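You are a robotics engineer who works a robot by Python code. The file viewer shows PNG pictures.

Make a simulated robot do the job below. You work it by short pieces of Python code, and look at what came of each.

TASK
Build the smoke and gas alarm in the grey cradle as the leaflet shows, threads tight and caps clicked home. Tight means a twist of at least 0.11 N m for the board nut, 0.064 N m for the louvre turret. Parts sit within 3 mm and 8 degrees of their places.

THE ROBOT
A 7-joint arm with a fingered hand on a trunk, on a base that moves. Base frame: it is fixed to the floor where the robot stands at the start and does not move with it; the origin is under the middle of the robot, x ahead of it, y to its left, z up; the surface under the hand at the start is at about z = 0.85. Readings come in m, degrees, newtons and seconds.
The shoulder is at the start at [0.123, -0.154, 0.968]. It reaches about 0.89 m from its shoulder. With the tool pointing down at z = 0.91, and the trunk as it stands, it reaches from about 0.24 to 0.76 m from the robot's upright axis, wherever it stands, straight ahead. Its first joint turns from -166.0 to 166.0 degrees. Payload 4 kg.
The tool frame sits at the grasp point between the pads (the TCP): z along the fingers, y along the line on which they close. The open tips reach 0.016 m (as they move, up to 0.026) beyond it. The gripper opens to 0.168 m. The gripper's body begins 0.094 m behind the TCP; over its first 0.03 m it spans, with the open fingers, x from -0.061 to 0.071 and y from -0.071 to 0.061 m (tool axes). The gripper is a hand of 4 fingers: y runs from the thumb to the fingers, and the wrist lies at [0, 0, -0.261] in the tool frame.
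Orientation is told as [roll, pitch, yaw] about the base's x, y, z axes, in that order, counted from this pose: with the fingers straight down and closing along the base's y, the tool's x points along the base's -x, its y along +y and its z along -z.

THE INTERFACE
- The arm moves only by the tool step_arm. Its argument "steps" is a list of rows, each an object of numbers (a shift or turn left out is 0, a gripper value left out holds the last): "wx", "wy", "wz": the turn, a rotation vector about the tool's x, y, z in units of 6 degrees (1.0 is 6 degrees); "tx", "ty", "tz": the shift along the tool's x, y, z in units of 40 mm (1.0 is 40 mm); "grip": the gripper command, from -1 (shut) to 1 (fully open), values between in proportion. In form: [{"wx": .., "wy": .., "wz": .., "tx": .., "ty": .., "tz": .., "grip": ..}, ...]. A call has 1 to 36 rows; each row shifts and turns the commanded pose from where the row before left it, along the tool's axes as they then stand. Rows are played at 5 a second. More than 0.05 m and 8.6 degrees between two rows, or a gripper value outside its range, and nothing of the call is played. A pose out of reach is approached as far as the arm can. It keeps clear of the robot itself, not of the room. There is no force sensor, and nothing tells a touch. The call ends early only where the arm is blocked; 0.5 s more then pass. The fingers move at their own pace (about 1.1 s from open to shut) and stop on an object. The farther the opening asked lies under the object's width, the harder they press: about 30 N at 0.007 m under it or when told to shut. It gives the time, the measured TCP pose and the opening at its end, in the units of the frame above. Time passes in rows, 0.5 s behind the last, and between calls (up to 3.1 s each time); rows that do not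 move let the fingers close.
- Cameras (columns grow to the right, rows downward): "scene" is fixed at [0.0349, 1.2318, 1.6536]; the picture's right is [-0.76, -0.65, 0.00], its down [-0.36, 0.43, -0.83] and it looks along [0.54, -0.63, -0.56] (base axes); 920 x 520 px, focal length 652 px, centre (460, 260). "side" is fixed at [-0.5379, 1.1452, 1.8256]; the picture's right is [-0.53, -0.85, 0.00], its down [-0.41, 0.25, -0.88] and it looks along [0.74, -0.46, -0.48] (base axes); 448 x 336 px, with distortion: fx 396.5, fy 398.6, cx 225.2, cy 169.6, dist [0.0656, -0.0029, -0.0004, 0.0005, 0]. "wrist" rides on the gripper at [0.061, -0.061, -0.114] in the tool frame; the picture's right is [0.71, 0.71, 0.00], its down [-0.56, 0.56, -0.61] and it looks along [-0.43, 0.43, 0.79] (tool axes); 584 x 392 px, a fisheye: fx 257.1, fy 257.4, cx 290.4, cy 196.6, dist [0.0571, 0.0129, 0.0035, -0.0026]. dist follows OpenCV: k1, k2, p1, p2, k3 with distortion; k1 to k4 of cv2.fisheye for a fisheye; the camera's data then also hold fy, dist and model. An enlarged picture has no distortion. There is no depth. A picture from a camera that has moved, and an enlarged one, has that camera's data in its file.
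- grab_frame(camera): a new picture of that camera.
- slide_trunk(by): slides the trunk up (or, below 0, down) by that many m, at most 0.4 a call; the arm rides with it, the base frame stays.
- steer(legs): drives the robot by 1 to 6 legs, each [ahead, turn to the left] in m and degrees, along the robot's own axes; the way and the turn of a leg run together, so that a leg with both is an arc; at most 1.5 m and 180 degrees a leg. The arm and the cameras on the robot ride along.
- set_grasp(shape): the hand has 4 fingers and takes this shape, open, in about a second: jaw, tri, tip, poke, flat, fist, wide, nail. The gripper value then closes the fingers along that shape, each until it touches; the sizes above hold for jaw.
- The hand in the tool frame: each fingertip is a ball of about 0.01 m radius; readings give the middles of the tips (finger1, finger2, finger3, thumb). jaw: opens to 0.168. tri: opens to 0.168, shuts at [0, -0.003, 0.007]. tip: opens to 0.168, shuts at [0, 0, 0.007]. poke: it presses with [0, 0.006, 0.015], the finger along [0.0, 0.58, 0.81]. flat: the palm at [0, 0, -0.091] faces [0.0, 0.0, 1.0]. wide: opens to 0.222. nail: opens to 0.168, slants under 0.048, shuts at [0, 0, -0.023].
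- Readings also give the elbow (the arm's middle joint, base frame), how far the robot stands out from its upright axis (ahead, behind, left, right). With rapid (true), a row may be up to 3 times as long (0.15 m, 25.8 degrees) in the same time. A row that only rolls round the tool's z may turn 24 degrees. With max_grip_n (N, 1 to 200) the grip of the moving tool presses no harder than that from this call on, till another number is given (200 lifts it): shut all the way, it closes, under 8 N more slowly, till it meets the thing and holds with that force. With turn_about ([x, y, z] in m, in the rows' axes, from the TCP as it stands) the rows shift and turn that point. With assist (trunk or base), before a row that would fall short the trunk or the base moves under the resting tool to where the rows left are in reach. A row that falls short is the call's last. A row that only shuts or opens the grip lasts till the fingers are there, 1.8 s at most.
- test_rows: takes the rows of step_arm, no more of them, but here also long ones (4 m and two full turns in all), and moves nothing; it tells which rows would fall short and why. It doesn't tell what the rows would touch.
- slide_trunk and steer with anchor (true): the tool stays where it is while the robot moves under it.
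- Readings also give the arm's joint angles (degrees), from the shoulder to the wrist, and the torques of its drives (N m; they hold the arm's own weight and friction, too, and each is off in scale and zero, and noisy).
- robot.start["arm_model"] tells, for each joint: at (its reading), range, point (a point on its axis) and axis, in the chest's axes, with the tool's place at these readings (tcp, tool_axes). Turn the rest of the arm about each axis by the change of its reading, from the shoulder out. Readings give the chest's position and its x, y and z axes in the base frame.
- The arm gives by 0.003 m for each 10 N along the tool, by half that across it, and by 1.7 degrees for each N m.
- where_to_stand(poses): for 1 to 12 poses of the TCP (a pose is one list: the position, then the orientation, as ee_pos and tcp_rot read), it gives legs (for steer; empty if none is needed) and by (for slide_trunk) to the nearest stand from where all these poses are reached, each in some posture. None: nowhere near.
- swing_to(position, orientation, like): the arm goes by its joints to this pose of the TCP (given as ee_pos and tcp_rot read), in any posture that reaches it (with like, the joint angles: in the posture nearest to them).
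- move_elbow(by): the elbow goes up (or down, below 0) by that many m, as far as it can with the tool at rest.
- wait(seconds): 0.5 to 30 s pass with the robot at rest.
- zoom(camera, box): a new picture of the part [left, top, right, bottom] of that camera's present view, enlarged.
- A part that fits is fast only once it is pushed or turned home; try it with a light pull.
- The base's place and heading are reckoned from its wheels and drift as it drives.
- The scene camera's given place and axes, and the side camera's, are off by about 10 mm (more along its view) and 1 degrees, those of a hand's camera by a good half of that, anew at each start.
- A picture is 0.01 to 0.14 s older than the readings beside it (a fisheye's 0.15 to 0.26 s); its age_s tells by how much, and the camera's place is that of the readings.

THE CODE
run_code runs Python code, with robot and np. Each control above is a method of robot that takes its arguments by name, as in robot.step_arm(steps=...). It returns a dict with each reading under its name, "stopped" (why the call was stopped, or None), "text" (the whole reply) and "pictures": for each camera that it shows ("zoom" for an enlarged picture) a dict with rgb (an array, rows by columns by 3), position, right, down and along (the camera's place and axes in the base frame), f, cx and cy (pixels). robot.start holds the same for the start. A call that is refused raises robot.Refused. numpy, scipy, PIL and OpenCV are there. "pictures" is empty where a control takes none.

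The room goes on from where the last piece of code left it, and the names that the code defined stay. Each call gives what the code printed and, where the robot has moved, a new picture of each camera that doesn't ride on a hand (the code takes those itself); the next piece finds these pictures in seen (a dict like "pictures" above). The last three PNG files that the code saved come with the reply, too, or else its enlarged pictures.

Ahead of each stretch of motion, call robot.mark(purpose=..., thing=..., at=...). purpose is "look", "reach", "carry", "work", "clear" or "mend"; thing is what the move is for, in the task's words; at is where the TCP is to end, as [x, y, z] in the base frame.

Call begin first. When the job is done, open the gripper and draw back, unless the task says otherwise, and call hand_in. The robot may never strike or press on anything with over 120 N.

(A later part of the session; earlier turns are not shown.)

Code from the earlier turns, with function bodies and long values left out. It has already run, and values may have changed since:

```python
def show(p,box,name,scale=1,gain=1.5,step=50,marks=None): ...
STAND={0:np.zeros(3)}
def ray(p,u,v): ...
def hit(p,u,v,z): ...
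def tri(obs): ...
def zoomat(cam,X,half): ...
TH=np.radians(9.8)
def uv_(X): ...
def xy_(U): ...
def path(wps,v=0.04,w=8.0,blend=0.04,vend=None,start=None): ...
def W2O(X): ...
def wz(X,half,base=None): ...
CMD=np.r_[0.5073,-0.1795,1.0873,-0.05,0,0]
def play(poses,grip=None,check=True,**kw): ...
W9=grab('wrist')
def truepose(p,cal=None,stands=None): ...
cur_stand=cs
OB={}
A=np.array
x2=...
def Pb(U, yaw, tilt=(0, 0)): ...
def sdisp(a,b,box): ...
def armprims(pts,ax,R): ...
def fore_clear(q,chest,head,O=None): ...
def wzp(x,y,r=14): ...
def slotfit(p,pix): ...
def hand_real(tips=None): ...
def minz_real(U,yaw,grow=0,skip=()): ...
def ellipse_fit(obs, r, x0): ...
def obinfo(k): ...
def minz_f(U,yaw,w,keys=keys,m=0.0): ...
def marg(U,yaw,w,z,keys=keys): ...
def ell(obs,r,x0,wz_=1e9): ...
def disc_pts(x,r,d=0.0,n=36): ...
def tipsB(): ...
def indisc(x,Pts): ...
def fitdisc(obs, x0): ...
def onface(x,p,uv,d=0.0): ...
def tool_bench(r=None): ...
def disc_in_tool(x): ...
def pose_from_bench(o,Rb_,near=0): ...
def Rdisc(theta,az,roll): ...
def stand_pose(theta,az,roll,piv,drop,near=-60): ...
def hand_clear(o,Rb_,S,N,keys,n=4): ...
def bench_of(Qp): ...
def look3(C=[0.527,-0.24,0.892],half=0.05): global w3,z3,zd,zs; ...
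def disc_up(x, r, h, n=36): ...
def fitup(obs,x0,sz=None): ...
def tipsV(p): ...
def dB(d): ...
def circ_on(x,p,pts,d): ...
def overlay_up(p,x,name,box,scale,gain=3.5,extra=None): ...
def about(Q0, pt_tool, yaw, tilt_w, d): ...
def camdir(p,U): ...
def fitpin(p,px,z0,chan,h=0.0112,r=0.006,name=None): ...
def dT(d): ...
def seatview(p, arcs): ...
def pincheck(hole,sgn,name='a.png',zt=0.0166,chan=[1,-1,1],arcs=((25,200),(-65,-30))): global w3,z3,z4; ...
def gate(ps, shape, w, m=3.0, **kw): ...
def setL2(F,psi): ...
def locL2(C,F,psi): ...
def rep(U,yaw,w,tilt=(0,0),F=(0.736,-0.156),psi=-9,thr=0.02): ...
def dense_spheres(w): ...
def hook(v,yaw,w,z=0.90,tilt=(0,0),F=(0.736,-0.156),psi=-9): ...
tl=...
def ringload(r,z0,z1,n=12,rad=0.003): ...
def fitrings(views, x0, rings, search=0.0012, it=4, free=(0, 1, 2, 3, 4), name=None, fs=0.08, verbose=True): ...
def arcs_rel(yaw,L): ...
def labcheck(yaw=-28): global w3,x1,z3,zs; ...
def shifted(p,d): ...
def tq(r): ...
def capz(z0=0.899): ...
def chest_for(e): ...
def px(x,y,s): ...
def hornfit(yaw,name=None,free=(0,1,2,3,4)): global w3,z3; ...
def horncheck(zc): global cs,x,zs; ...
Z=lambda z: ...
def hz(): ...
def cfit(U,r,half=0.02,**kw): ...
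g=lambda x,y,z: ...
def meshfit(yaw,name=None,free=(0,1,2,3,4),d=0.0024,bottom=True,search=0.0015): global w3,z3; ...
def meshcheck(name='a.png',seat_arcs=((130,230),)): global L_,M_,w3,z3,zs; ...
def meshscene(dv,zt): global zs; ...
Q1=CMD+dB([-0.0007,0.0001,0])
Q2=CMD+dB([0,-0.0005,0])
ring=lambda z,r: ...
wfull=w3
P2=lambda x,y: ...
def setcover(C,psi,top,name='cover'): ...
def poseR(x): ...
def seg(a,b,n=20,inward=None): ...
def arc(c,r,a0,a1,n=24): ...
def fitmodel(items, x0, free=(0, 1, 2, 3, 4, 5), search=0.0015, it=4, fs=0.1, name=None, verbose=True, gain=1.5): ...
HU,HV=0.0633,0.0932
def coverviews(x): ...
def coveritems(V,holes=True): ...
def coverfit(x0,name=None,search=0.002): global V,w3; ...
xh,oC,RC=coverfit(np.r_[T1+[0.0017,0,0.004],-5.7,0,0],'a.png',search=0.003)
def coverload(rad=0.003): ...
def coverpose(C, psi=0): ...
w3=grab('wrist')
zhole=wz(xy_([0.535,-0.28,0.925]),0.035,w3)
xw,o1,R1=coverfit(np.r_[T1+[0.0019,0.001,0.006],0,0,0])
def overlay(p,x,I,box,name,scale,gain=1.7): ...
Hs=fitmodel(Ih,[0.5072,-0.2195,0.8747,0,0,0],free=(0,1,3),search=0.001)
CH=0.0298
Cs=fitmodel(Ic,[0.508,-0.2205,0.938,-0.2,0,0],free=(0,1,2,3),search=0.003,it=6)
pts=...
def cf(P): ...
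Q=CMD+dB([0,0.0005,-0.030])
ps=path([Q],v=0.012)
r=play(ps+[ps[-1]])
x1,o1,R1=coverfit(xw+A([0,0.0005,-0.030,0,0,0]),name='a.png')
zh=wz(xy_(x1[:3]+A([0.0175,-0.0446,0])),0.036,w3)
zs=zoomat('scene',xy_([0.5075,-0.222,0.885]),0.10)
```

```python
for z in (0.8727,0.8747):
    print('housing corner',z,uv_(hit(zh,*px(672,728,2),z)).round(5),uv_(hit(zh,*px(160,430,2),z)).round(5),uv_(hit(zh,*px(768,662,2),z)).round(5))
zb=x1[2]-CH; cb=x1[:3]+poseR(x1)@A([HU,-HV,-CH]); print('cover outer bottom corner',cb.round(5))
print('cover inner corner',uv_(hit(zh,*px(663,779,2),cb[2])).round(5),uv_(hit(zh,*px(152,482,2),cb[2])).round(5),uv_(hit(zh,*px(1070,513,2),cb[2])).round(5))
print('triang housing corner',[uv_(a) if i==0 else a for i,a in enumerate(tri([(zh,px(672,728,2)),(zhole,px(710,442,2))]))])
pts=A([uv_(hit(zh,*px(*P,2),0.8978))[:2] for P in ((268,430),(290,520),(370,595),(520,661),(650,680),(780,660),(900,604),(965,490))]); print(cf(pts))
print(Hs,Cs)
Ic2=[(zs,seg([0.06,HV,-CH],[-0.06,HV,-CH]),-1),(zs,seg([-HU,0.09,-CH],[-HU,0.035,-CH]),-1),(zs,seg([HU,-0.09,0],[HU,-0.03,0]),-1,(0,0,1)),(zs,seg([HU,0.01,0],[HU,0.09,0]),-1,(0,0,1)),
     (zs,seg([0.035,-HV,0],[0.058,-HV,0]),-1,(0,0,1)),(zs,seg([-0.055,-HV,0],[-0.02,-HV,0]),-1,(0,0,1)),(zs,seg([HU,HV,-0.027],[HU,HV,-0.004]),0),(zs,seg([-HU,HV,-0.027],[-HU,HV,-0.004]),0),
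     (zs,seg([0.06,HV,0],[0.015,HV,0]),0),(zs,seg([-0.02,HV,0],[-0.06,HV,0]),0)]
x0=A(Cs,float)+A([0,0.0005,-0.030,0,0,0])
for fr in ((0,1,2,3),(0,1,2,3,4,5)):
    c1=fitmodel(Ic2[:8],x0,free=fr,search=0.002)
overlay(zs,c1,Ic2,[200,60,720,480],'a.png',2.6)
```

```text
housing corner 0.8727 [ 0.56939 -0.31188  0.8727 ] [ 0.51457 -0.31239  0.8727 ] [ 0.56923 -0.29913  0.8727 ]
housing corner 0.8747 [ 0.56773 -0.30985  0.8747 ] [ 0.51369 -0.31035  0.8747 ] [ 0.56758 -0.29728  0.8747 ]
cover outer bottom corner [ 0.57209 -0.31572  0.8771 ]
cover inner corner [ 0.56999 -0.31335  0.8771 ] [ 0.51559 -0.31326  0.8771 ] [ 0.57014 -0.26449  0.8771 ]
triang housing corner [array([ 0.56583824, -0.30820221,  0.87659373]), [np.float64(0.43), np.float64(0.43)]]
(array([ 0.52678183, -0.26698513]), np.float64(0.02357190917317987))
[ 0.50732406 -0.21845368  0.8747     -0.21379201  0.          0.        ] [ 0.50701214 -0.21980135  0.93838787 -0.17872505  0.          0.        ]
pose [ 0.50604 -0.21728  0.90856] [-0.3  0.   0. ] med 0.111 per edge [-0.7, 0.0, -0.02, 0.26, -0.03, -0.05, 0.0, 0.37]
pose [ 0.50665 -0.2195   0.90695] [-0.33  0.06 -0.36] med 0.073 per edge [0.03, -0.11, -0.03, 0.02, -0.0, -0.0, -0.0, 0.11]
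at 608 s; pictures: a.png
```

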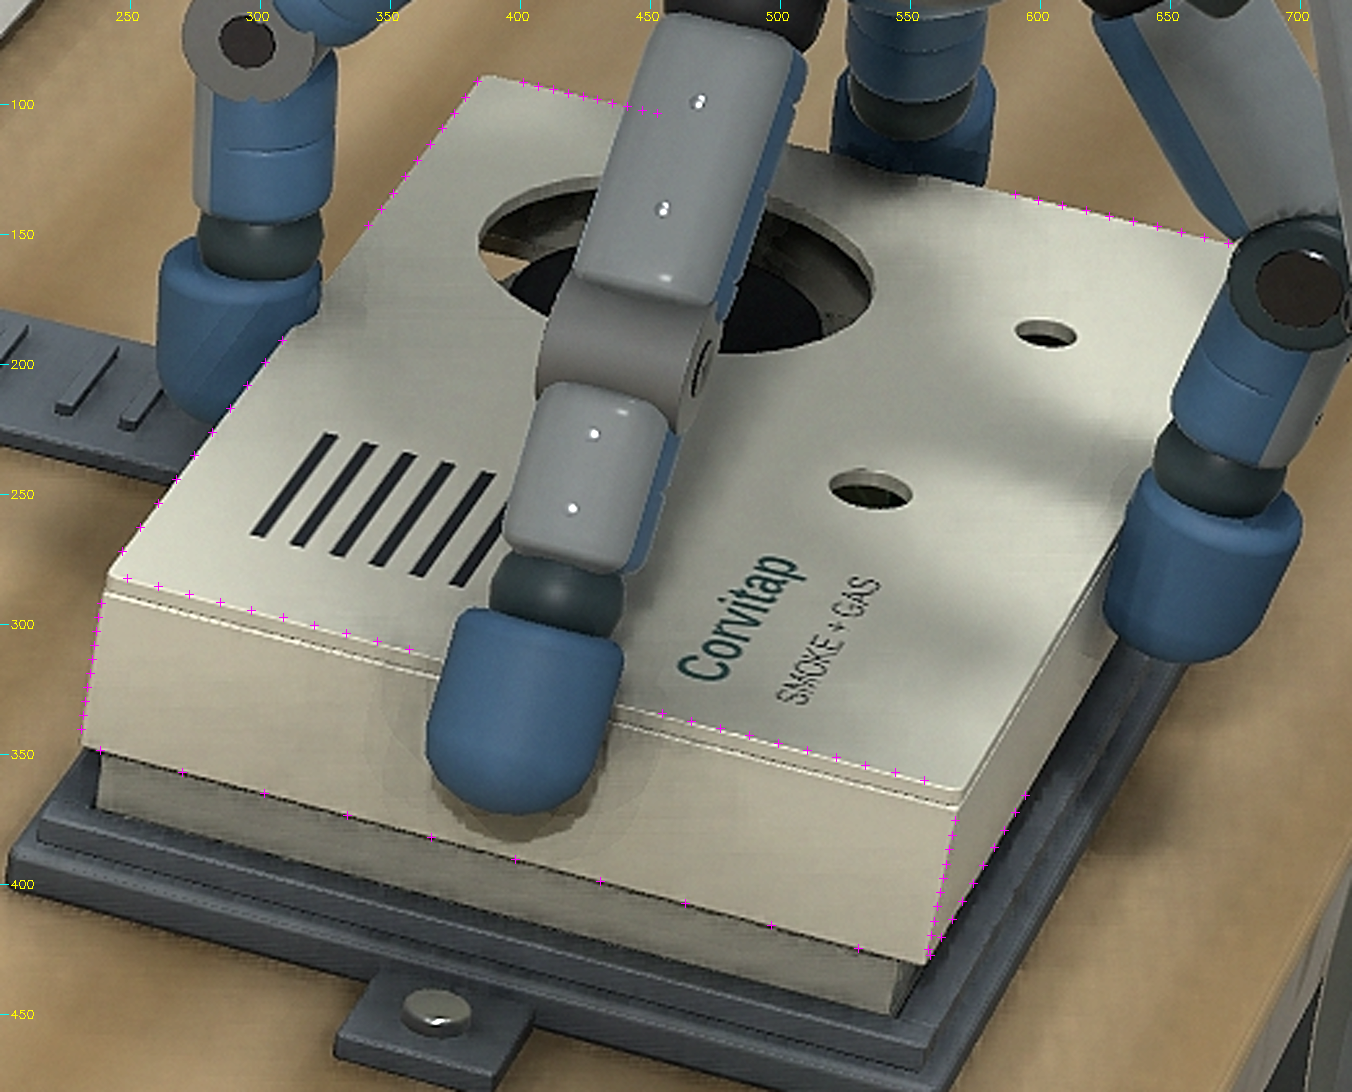

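```python
L=[]
for k,v in list(globals().items()):
    if isinstance(v,dict) and v.get('cam')=='wrist' and 'rgb' in v and v['rgb'].shape[:2]==(392,584):
        o=uv_(truepose(v)[0])
        if np.linalg.norm(o[:2]-[0.5075,-0.222])<0.2: L.append((k,o.round(3),v['stand']))
for l in L: print(l)
zf=wz(xy_([0.44,-0.15,0.87]),0.04,w3); show(zf,[0,0,2000,2000],'a.png',scale=2,gain=1.8)
zl=wz(xy_([0.5075,-0.115,0.857]),0.03,w3); show(zl,[0,0,2000,2000],'b.png',scale=2,gain=1.8)
```

```text
('w', array([ 0.451, -0.168,  1.047]), 8)
('W6', array([ 0.453, -0.171,  1.041]), 1)
('W7', array([ 0.455, -0.167,  1.007]), 1)
('W8', array([ 0.451, -0.168,  0.994]), 1)
('W9', array([ 0.451, -0.169,  0.995]), 1)
('W10', array([ 0.465, -0.11 ,  1.051]), 1)
('W18', array([ 0.422, -0.211,  1.02 ]), 1)
('W19', array([ 0.421, -0.212,  1.012]), 1)
('w0', array([ 0.446, -0.291,  1.029]), 5)
('w1', array([ 0.474, -0.301,  1.025]), 5)
('w2', array([ 0.473, -0.301,  1.003]), 5)
('w3', array([ 0.452, -0.168,  1.014]), 8)
('w4', array([ 0.502, -0.092,  1.006]), 1)
('w5', array([ 0.502, -0.092,  1.   ]), 1)
('w6', array([ 0.502, -0.09 ,  1.   ]), 1)
('wA', array([ 0.396, -0.285,  1.033]), 1)
('w7', array([ 0.502, -0.092,  1.04 ]), 1)
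('w10', array([ 0.397, -0.284,  1.025]), 1)
('w11', array([ 0.396, -0.284,  1.024]), 1)
('w13', array([ 0.462, -0.087,  1.067]), 4)
('w14', array([ 0.467, -0.092,  1.025]), 4)
('w25', array([ 0.481, -0.247,  1.026]), 4)
('w34', array([ 0.54 , -0.245,  1.018]), 4)
('w41', array([ 0.539, -0.246,  1.052]), 4)
('w42', array([ 0.54 , -0.246,  1.109]), 5)
('w50', array([ 0.446, -0.291,  1.029]), 5)
('wfull', array([ 0.449, -0.278,  1.071]), 7)
at 608 s; pictures: a.png, b.png
```

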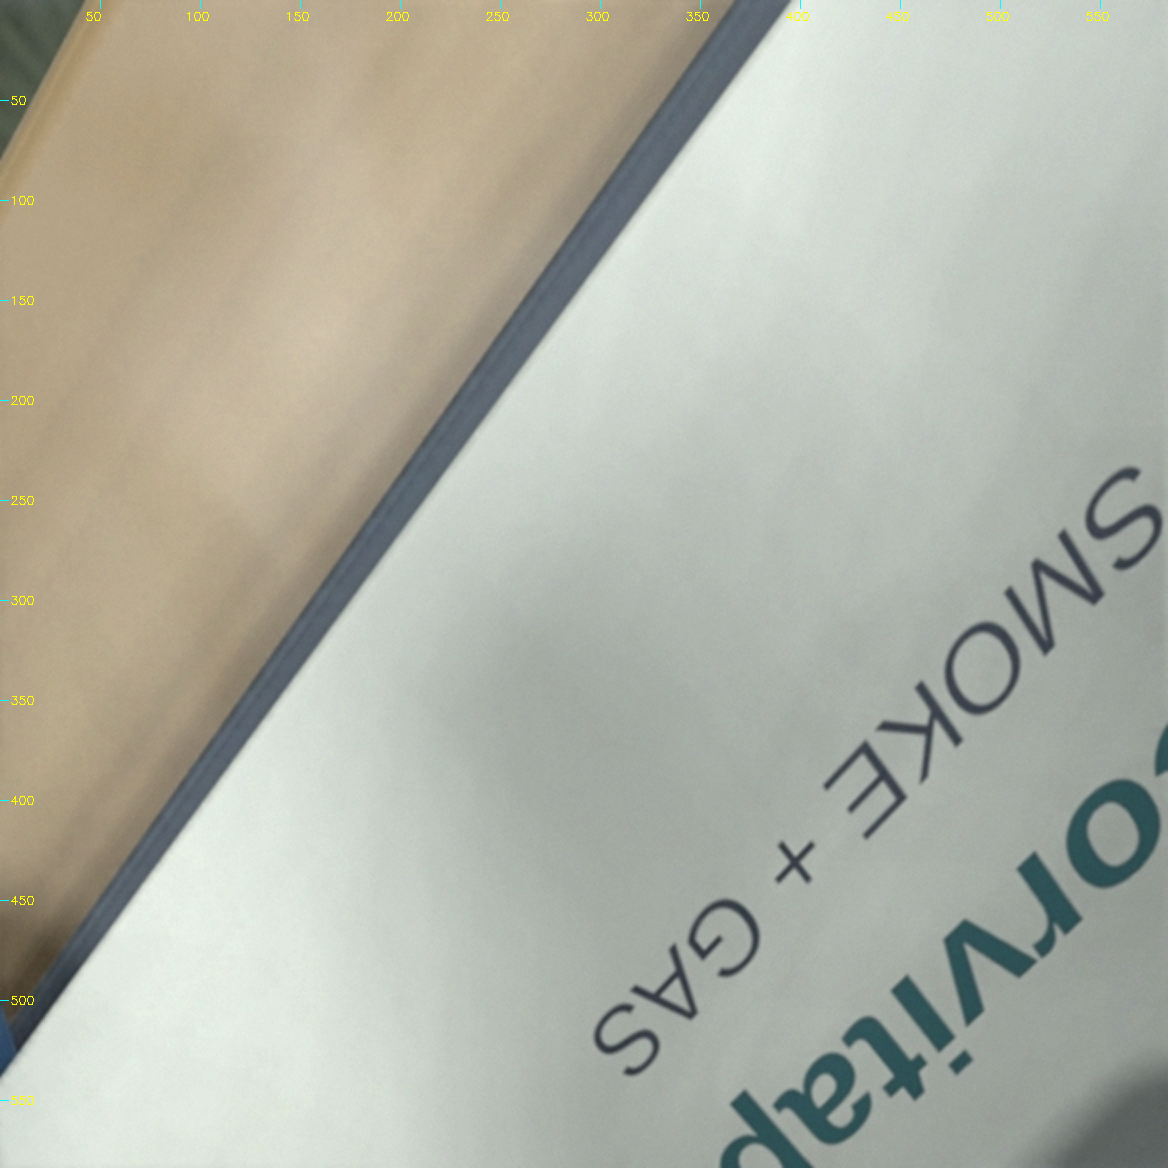

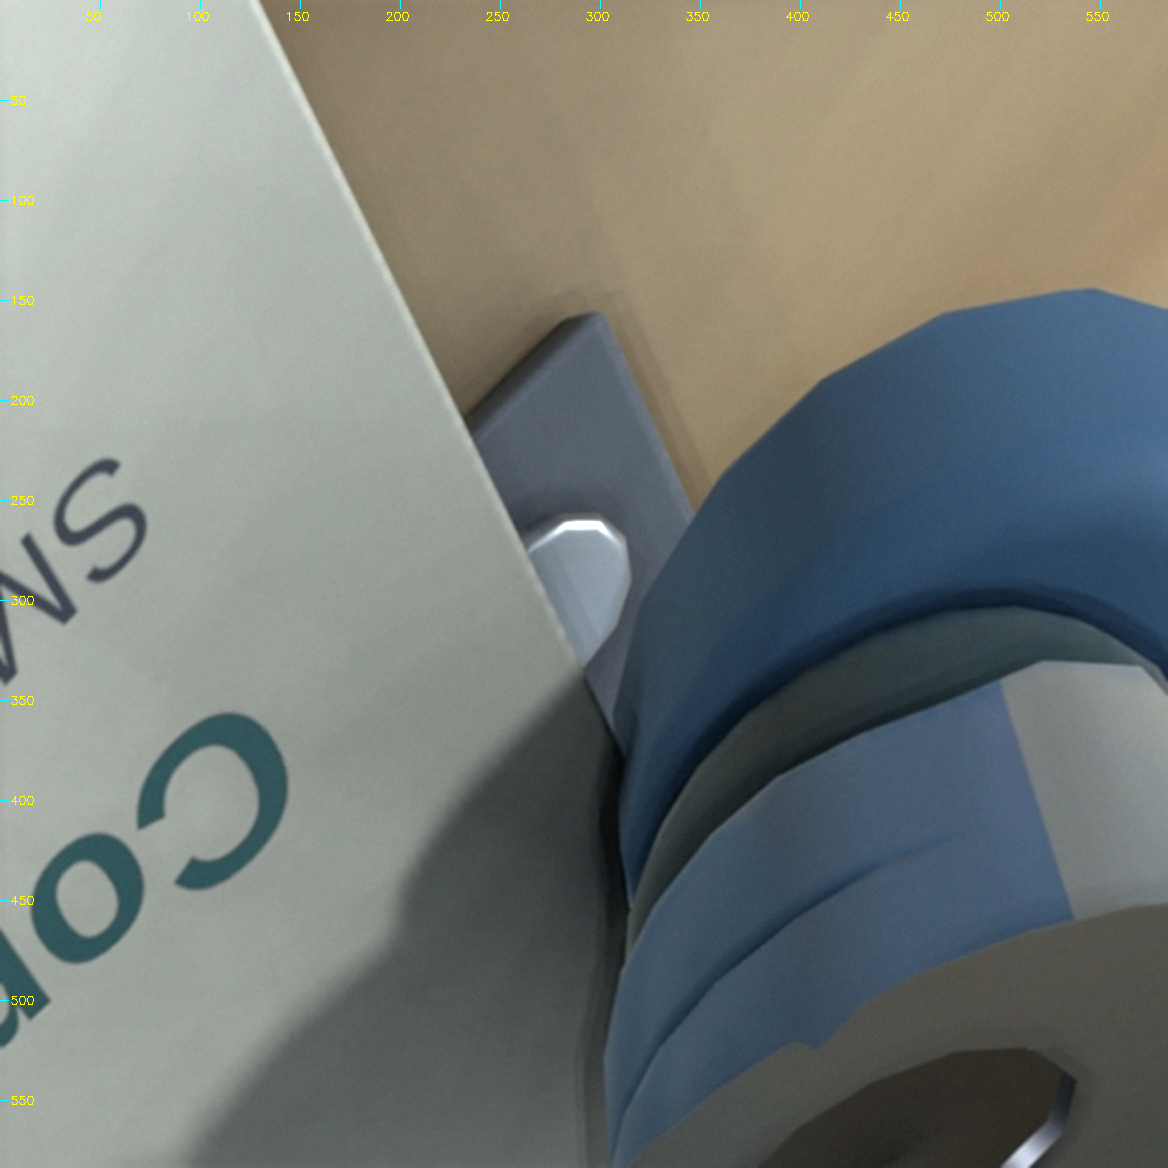

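```python
show(W9,[0,0,584,392],'a.png',scale=2.4,gain=1.3); show(w3,[0,0,584,392],'b.png',scale=2.4,gain=1.3)
for P in ((735,0),(400,478),(40,985)): print('cradle front',uv_(hit(zf,*px(*P,2),0.857)).round(5))
print('lug corner',uv_(hit(zl,*px(600,314,2),0.8565)).round(5),uv_(hit(zl,*px(695,510,2),0.8565)).round(5),uv_(hit(zl,*px(475,432,2),0.8565)).round(5))
for P in ((493,692),(584,712),(607,671),(519,650),(552,672),(303,589),(835,724),(168,309),(217,248)): print(P,uv_(hit(zs,*px(*P,1.5),0.8565)).round(5))
```

```text
cradle front [ 0.44033 -0.13504  0.857  ]
cradle front [ 0.44074 -0.17034  0.857  ]
cradle front [ 0.44101 -0.22168  0.857  ]
lug corner [ 0.49784 -0.10298  0.8565 ] [ 0.51205 -0.10256  0.8565 ] [ 0.49767 -0.11119  0.8565 ]
(493, 692) [ 0.51837 -0.09579  0.8565 ]
(584, 712) [ 0.4955  -0.09787  0.8565 ]
(607, 671) [ 0.49616 -0.12015  0.8565 ]
(519, 650) [ 0.51877 -0.11904  0.8565 ]
(552, 672) [ 0.50822 -0.1127   0.8565 ]
(303, 589) [ 0.57697 -0.12088  0.8565 ]
(835, 724) [ 0.43898 -0.12362  0.8565 ]
(168, 309) [ 0.66051 -0.25034  0.8565 ]
(217, 248) [ 0.66091 -0.29259  0.8565 ]
at 608 s; pictures: a.png, b.png
```

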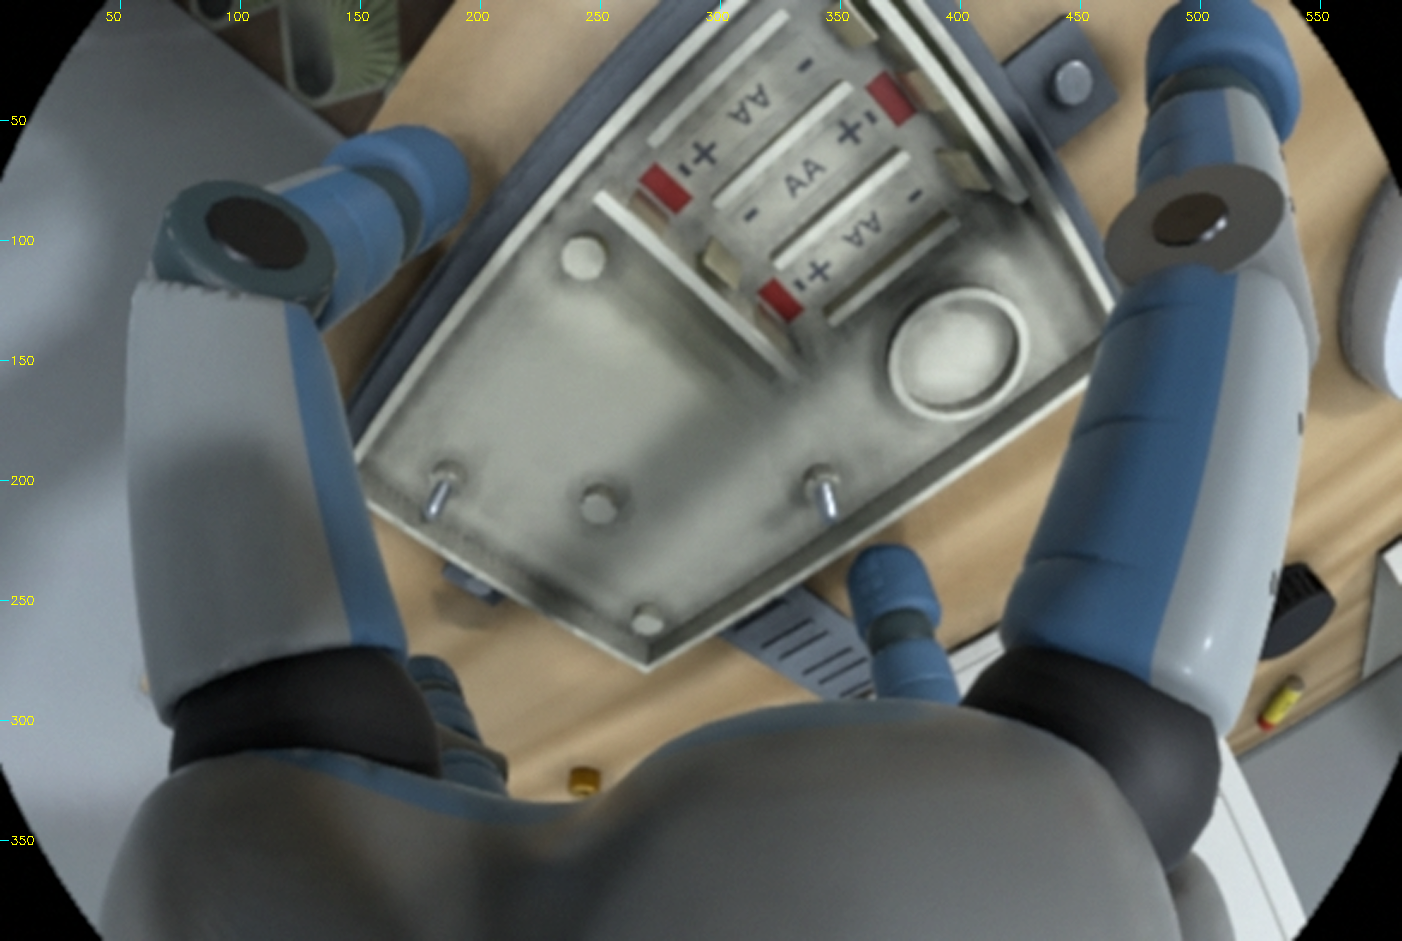

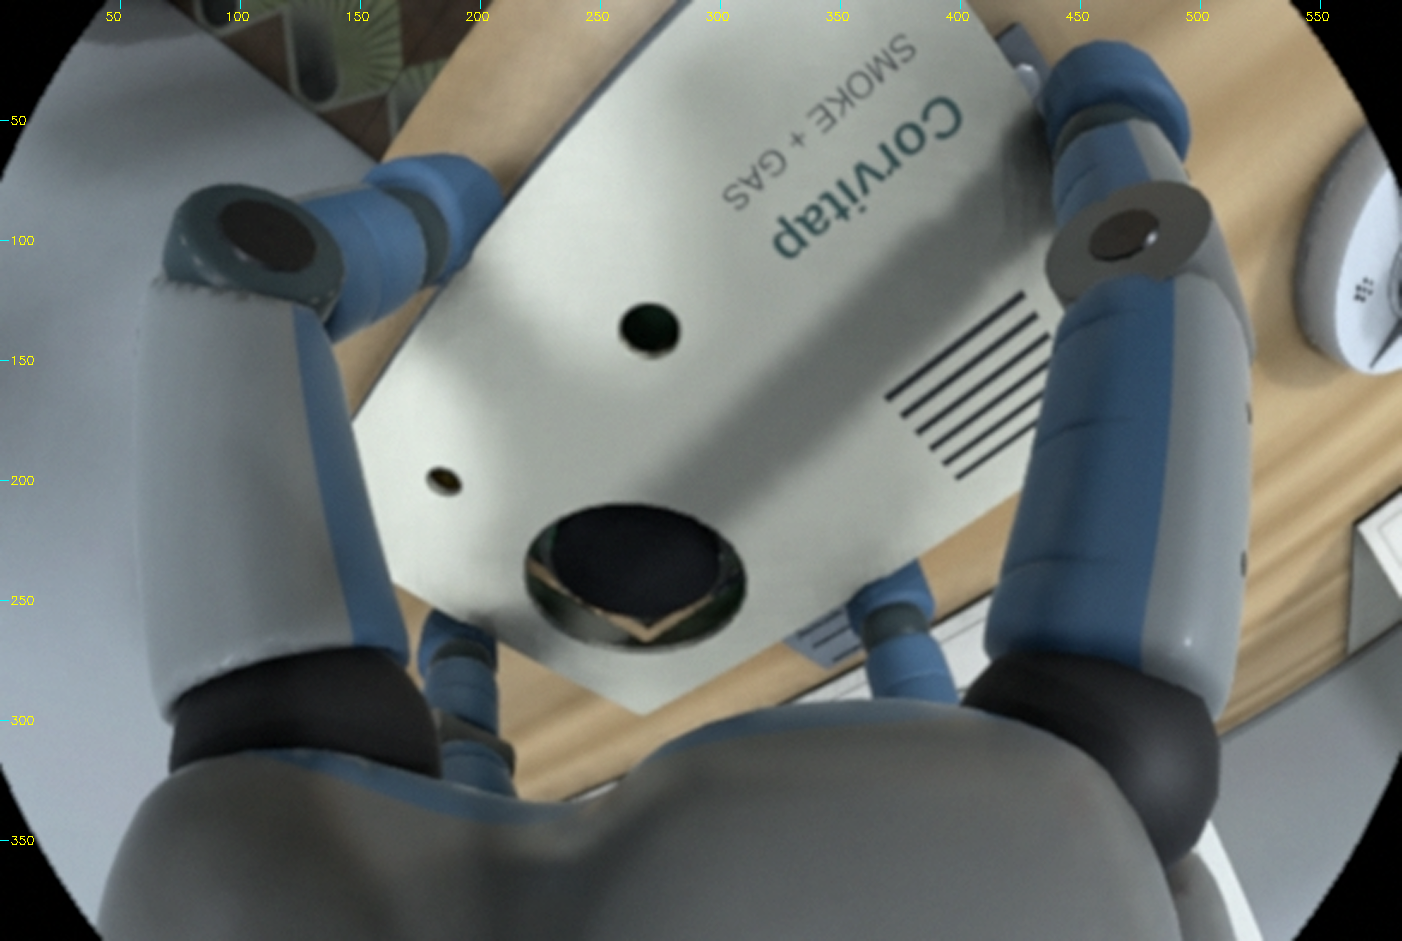

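```python
IW=[(W9,seg([-0.06,0.07,0],[-0.06,0.005,0]),-1),(W9,seg([-0.06,-0.02,0],[-0.06,-0.07,0]),-1),(W9,seg([-0.04,-0.09,0],[0.055,-0.09,0]),-1),(W9,seg([0.06,-0.085,0],[0.06,0.06,0],40),-1),(W9,seg([0.045,0.09,0],[-0.015,0.09,0]),-1)]
IW=[(p,e,0) for p,e,s_ in IW]
for sgn in (1,-1):
    I_=[(p,e,sgn) for p,e,s_ in IW]
    h9=fitmodel(I_,[0.5075,-0.222,0.8747,0,0,0],search=0.002,fs=0.2)
    overlay(W9,h9,I_,[130,0,480,300],'a.png' if sgn==1 else 'b.png',4,gain=1.2)
    globals()['h9_%d'%(sgn+1)]=h9
```

```text
pose [ 0.50718 -0.22045  0.87829] [-0.04 -0.75  0.04] med 0.314 per edge [-0.0, 0.0, -0.25, 0.02, -0.02]
pose [ 0.50804 -0.22161  0.87317] [ 0.22 -0.38 -0.19] med 0.072 per edge [0.0, -0.03, 0.02, -0.02, 0.0]
at 608 s; pictures: a.png, b.png
```

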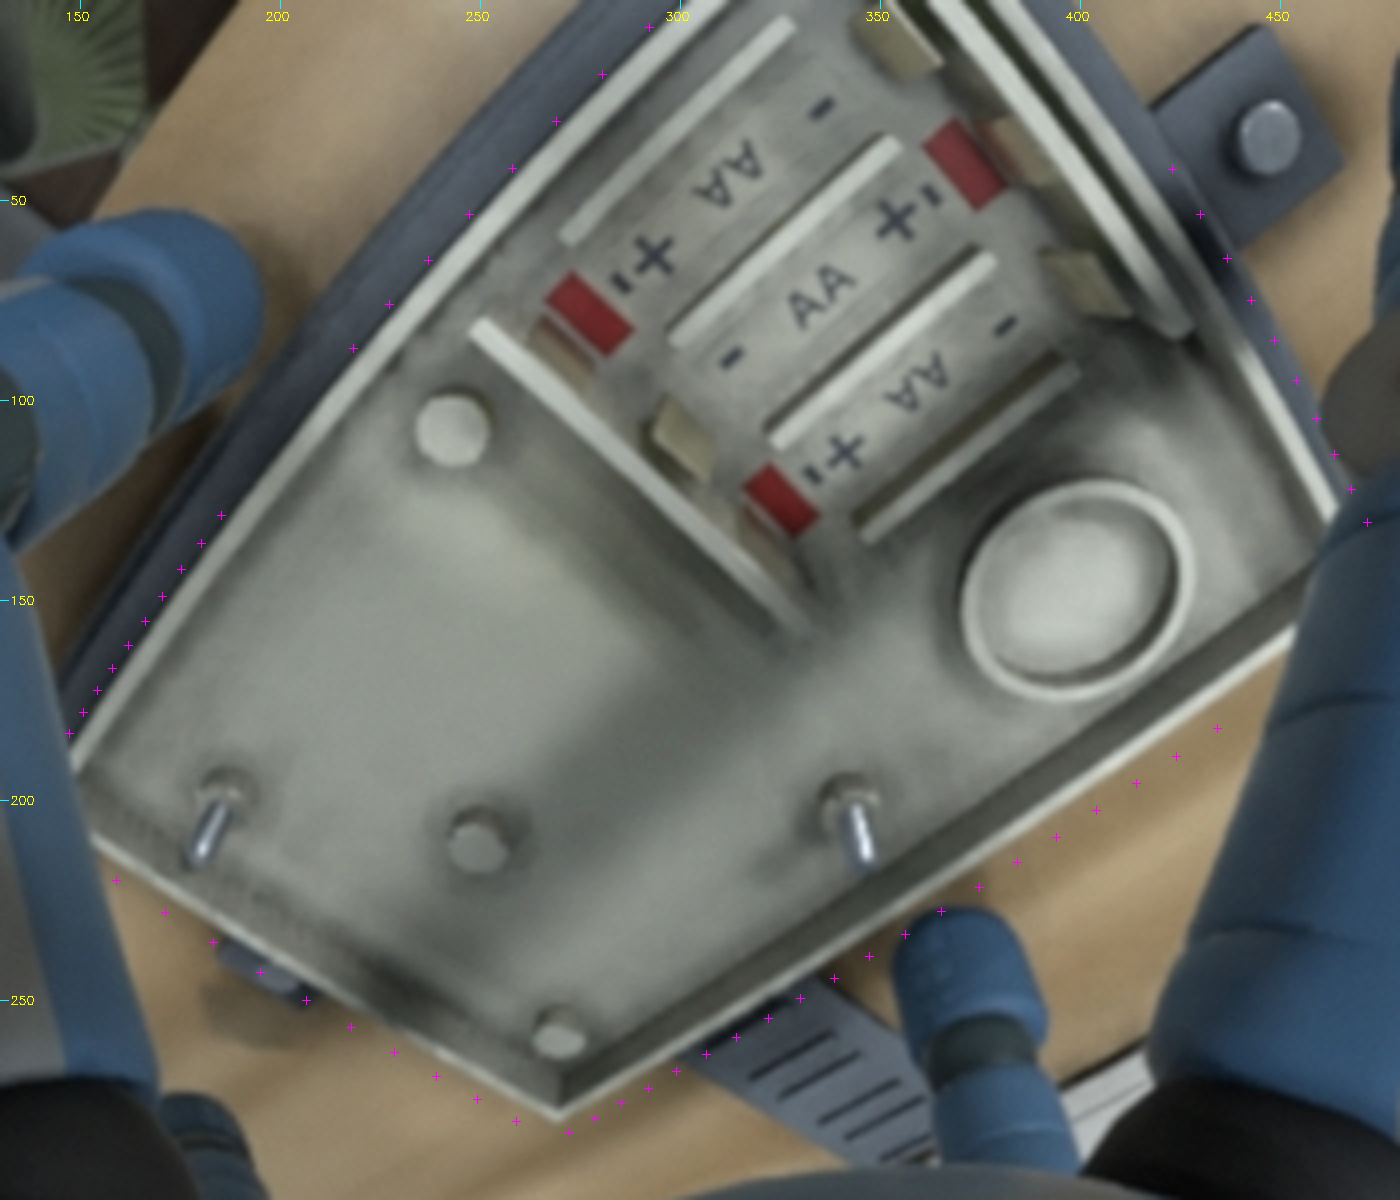

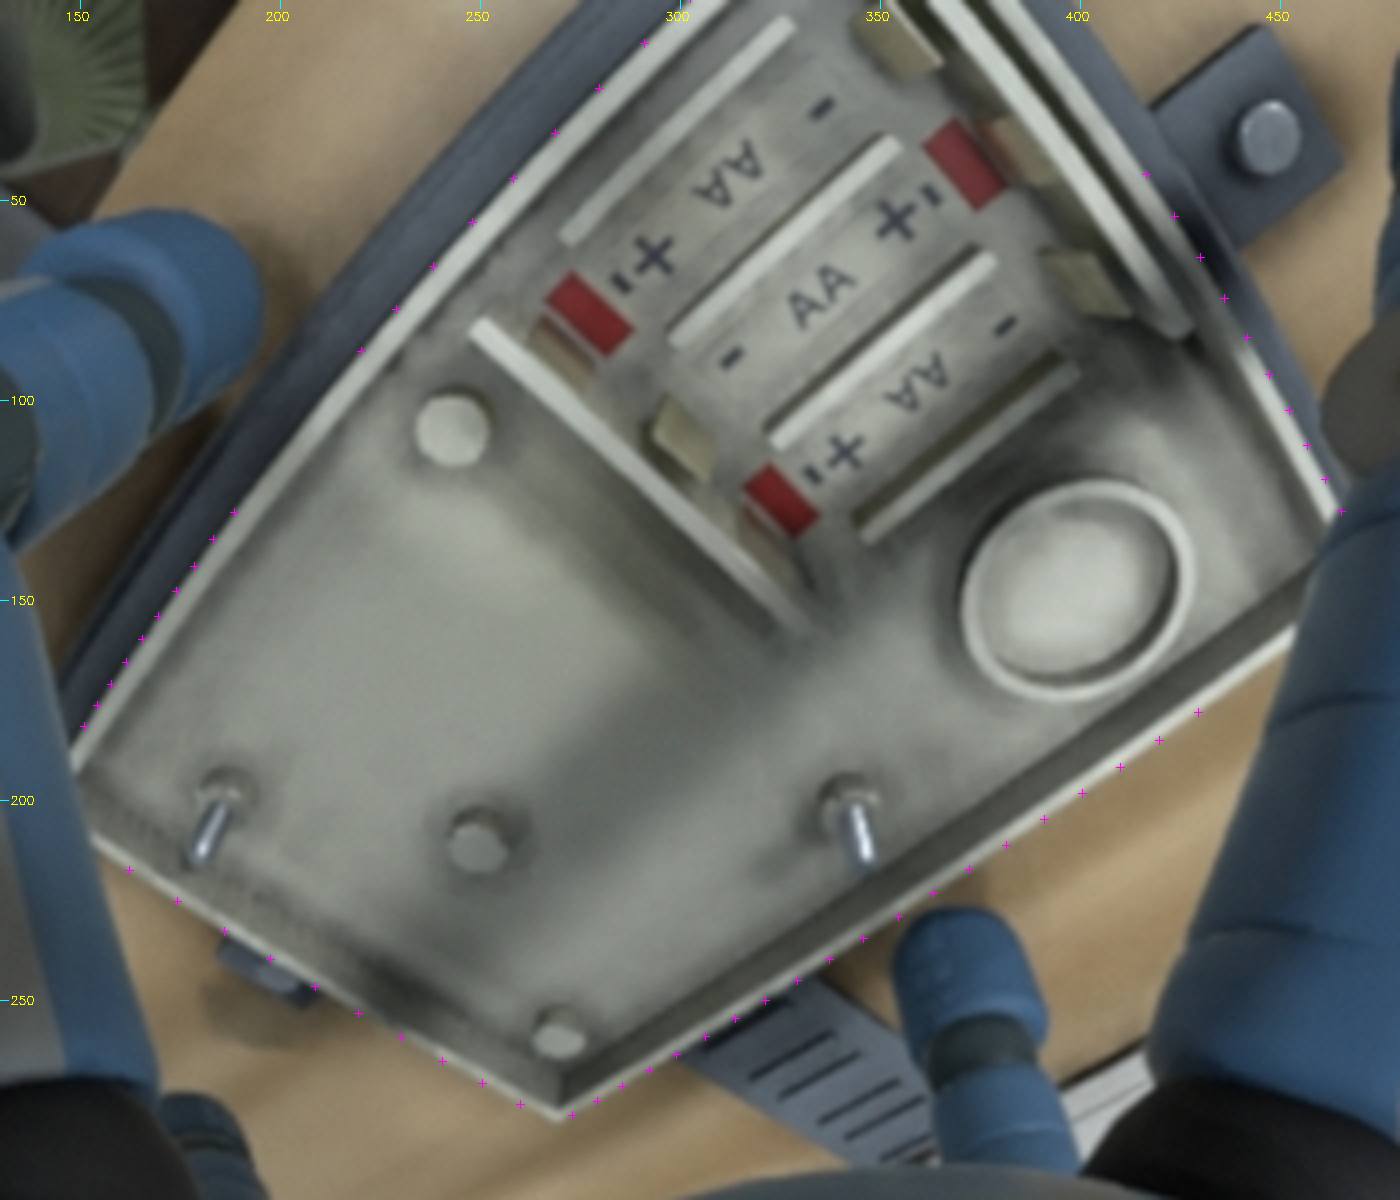

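```python
def hloc(p,uv,h,dz):
    o,d=ray(p,*uv); o=uv_(o); d=uv_(d); R_=poseR(h); o=(o-h[:3])@R_; d=d@R_; return o+d*(dz-o[2])/d[2]
h9=h9_0; dzc=-0.0175
P9=lambda x,y:((x+.5)/4-.5+130,(y+.5)/4-.5)
print('lug',[hloc(W9,P9(*P),h9,dzc).round(5) for P in ((1261,24),(1345,165),(1240,248),(1160,108),(1268,138))])
print('front',[hloc(W9,P9(*P),h9,dzc).round(5) for P in ((585,0),(400,204),(270,375),(60,680))])
Ie=[(W9,seg([-0.0685,0.07,dzc],[-0.0685,0.01,dzc]),1),(W9,seg([-0.0685,-0.03,dzc],[-0.0685,-0.07,dzc]),1)]
for it in Ie: fitmodel([it],h9,free=(0,),search=0.002)
show(wfull,[0,0,584,392],'a.png',scale=2.4,gain=1.3)
```

```text
lug [array([-0.01165,  0.12078, -0.0175 ]), array([ 0.01172,  0.12133, -0.0175 ]), array([ 0.01164,  0.10116, -0.0175 ]), array([-0.01131,  0.10213, -0.0175 ]), array([ 0.00144,  0.11304, -0.0175 ])]
front [array([-0.06931,  0.05564, -0.0175 ]), array([-0.06921,  0.02109, -0.0175 ]), array([-0.06842, -0.00923, -0.0175 ]), array([-0.06851, -0.0788 , -0.0175 ])]
pose [ 0.50685 -0.22161  0.87317] [ 0.22 -0.38 -0.19] med 0.055 per edge [0.0]
pose [ 0.50775 -0.22161  0.87317] [ 0.22 -0.38 -0.19] med 0.073 per edge [-0.02]
at 608 s; pictures: a.png
```

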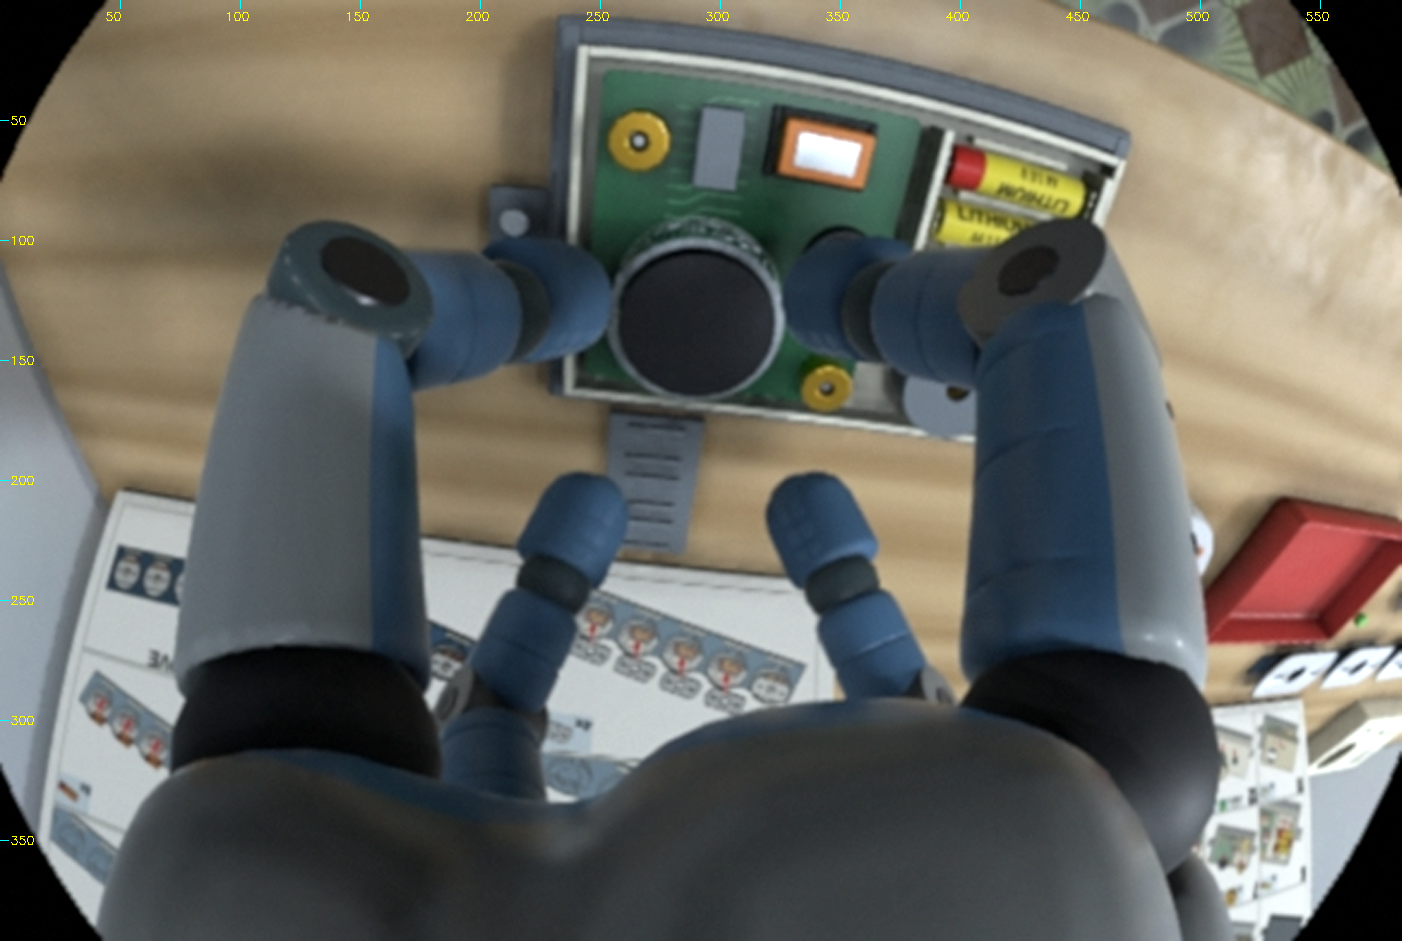

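```python
yawc=CMD[3]+np.degrees(STAND[cur_stand][2]); print(yawc, np.abs(Pb(bench_of(CMD)[0],yawc)-CMD).max())
tl=0.35*A([np.cos(TH),np.sin(TH)])
oB=oC+A([0,0,CH])
Q1=about(CMD,oB,yawc,tl,[0.001,-0.0004,-0.002]); Q2=Q1+dB([0,0,-0.007])
print(Q1-CMD)
ps=path([Q1,Q2],v=0.003,blend=0.0005); print(len(ps)); gate(ps,'tip',0.121,m=1.0)
r=play(ps+[ps[-1]])
x2,o2,R2=coverfit(x1+A([0.001,-0.0004,-0.009,0,0,0.35]))
zh=wz(xy_(x2[:3]+A([0.0175,-0.0446,0])),0.036,w3); show(zh,[0,0,2000,2000],'b.png',scale=1.6,gain=1.8)
zs=zoomat('scene',xy_([0.5075,-0.222,0.885]),0.10); show(zs,[150,0,750,520],'c.png',scale=2,gain=1.6)
```

```text
Traceback (most recent call last):
  File "code420", line 1, in <module>
    yawc=CMD[3]+np.degrees(STAND[cur_stand][2]); print(yawc, np.abs(Pb(bench_of(CMD)[0],yawc)-CMD).max())
                                                                    ~~^^^^^^^^^^^^^^^^^^^^^^^
  File "code182", line 3, in Pb
    tl=(Rz(-STAND[cur_stand][2])@np.r_[tilt,0])[:2]; return P(xy_(U),yaw,tl)
                                                            ~^^^^^^^^^^^^^^^
TypeError: 'tuple' object is not callable
at 608 s; pictures: none, as the robot has not moved
```

```python
import linecache,re
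for k_,v_ in list(linecache.cache.items()):
    if k_.startswith('code') and len(v_)==4:
        src=''.join(v_[2])
        for m_ in re.finditer(r'^def (\w+)\(',src,re.M):
            nm=m_.group(1)
            if not callable(globals().get(nm)):
                print('LOST',k_,nm); i_=m_.start(); print(src[i_:i_+500]); print('-----')
```

```text
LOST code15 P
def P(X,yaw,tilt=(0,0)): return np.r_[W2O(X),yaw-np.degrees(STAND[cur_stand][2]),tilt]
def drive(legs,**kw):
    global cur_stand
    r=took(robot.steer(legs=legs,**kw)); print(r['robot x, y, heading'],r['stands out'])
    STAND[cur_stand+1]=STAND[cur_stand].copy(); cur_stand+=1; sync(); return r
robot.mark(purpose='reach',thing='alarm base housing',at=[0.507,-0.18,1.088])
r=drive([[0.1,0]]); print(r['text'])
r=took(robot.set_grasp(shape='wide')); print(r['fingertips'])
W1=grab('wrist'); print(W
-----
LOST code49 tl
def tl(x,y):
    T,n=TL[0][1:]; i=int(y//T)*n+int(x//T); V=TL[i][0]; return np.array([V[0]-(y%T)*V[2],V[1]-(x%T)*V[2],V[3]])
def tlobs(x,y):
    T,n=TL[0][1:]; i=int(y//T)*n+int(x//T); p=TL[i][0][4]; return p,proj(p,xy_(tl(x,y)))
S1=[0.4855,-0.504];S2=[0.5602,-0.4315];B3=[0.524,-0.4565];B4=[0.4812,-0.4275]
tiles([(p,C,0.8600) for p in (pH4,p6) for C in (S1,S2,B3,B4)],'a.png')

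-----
at 608 s; pictures: none, as the robot has not moved
```

```python
def P(X,yaw,tilt=(0,0)): return np.r_[W2O(X),yaw-np.degrees(STAND[cur_stand][2]),tilt]
yawc=CMD[3]+np.degrees(STAND[cur_stand][2]); print(yawc, np.abs(Pb(bench_of(CMD)[0],yawc)-CMD).max())
tlt=0.35*A([np.cos(TH),np.sin(TH)])
oB=oC+A([0,0,CH])
Q1=about(CMD,oB,yawc,tlt,[0.001,-0.0004,-0.002]); Q2=Q1+dB([0,0,-0.007])
print(Q1-CMD); assert np.abs((Q1-CMD)[:3]).max()<0.003
ps=path([Q1,Q2],v=0.003,blend=0.0005); print(len(ps)); gate(ps,'tip',0.121,m=1.0)
r=play(ps+[ps[-1]])
x2,o2,R2=coverfit(x1+A([0.001,-0.0004,-0.009,0,0,0.35]))
zh=wz(xy_(x2[:3]+A([0.0175,-0.0446,0])),0.036,w3); show(zh,[0,0,2000,2000],'b.png',scale=1.6,gain=1.8)
zs=zoomat('scene',xy_([0.5075,-0.222,0.885]),0.10); show(zs,[150,0,750,520],'c.png',scale=2,gain=1.6)
```

```text
-80.26 2.7755575615628914e-17
[ 0.00105857 -0.00042124 -0.0020069   0.          0.34744236  0.04223512]
5
clearance [(4.0, 'wallF', 'f29', 19), (5.3, 'wallN', 'th9', 19), (10.4, 'cradle', 'th9', 19)]
t 609.6 stopped None ee [0.5264, -0.1544, 0.893] [0.1, 0.3, -83.4] w 0.1203 
 q [83.3, -19.0, 60.9, 45.0, -0.7, 74.3, -64.1] tau [0.13, 0.56, -16.37, -5.09, -0.06, 0.75, 0.05] chest [0.1479, 0.4508, 1.1012]
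 meas-cmd mm [-0.1 -1.1  0.9] deg [-0.27 -0.04 -0.11]
pose [ 0.50894 -0.2236   0.89947] [-0.13  0.04 -0.24] med 0.037 per edge [-0.08, 0.0, 0.03, -0.02, 0.08, 0.02, -0.0, 0.0, -0.0]
 in tool [ 0.85  2.23 -6.  ] rel rot [ 0.15 -0.39 -0.08]
at 610 s; pictures: scene, side, b.png, c.png
```

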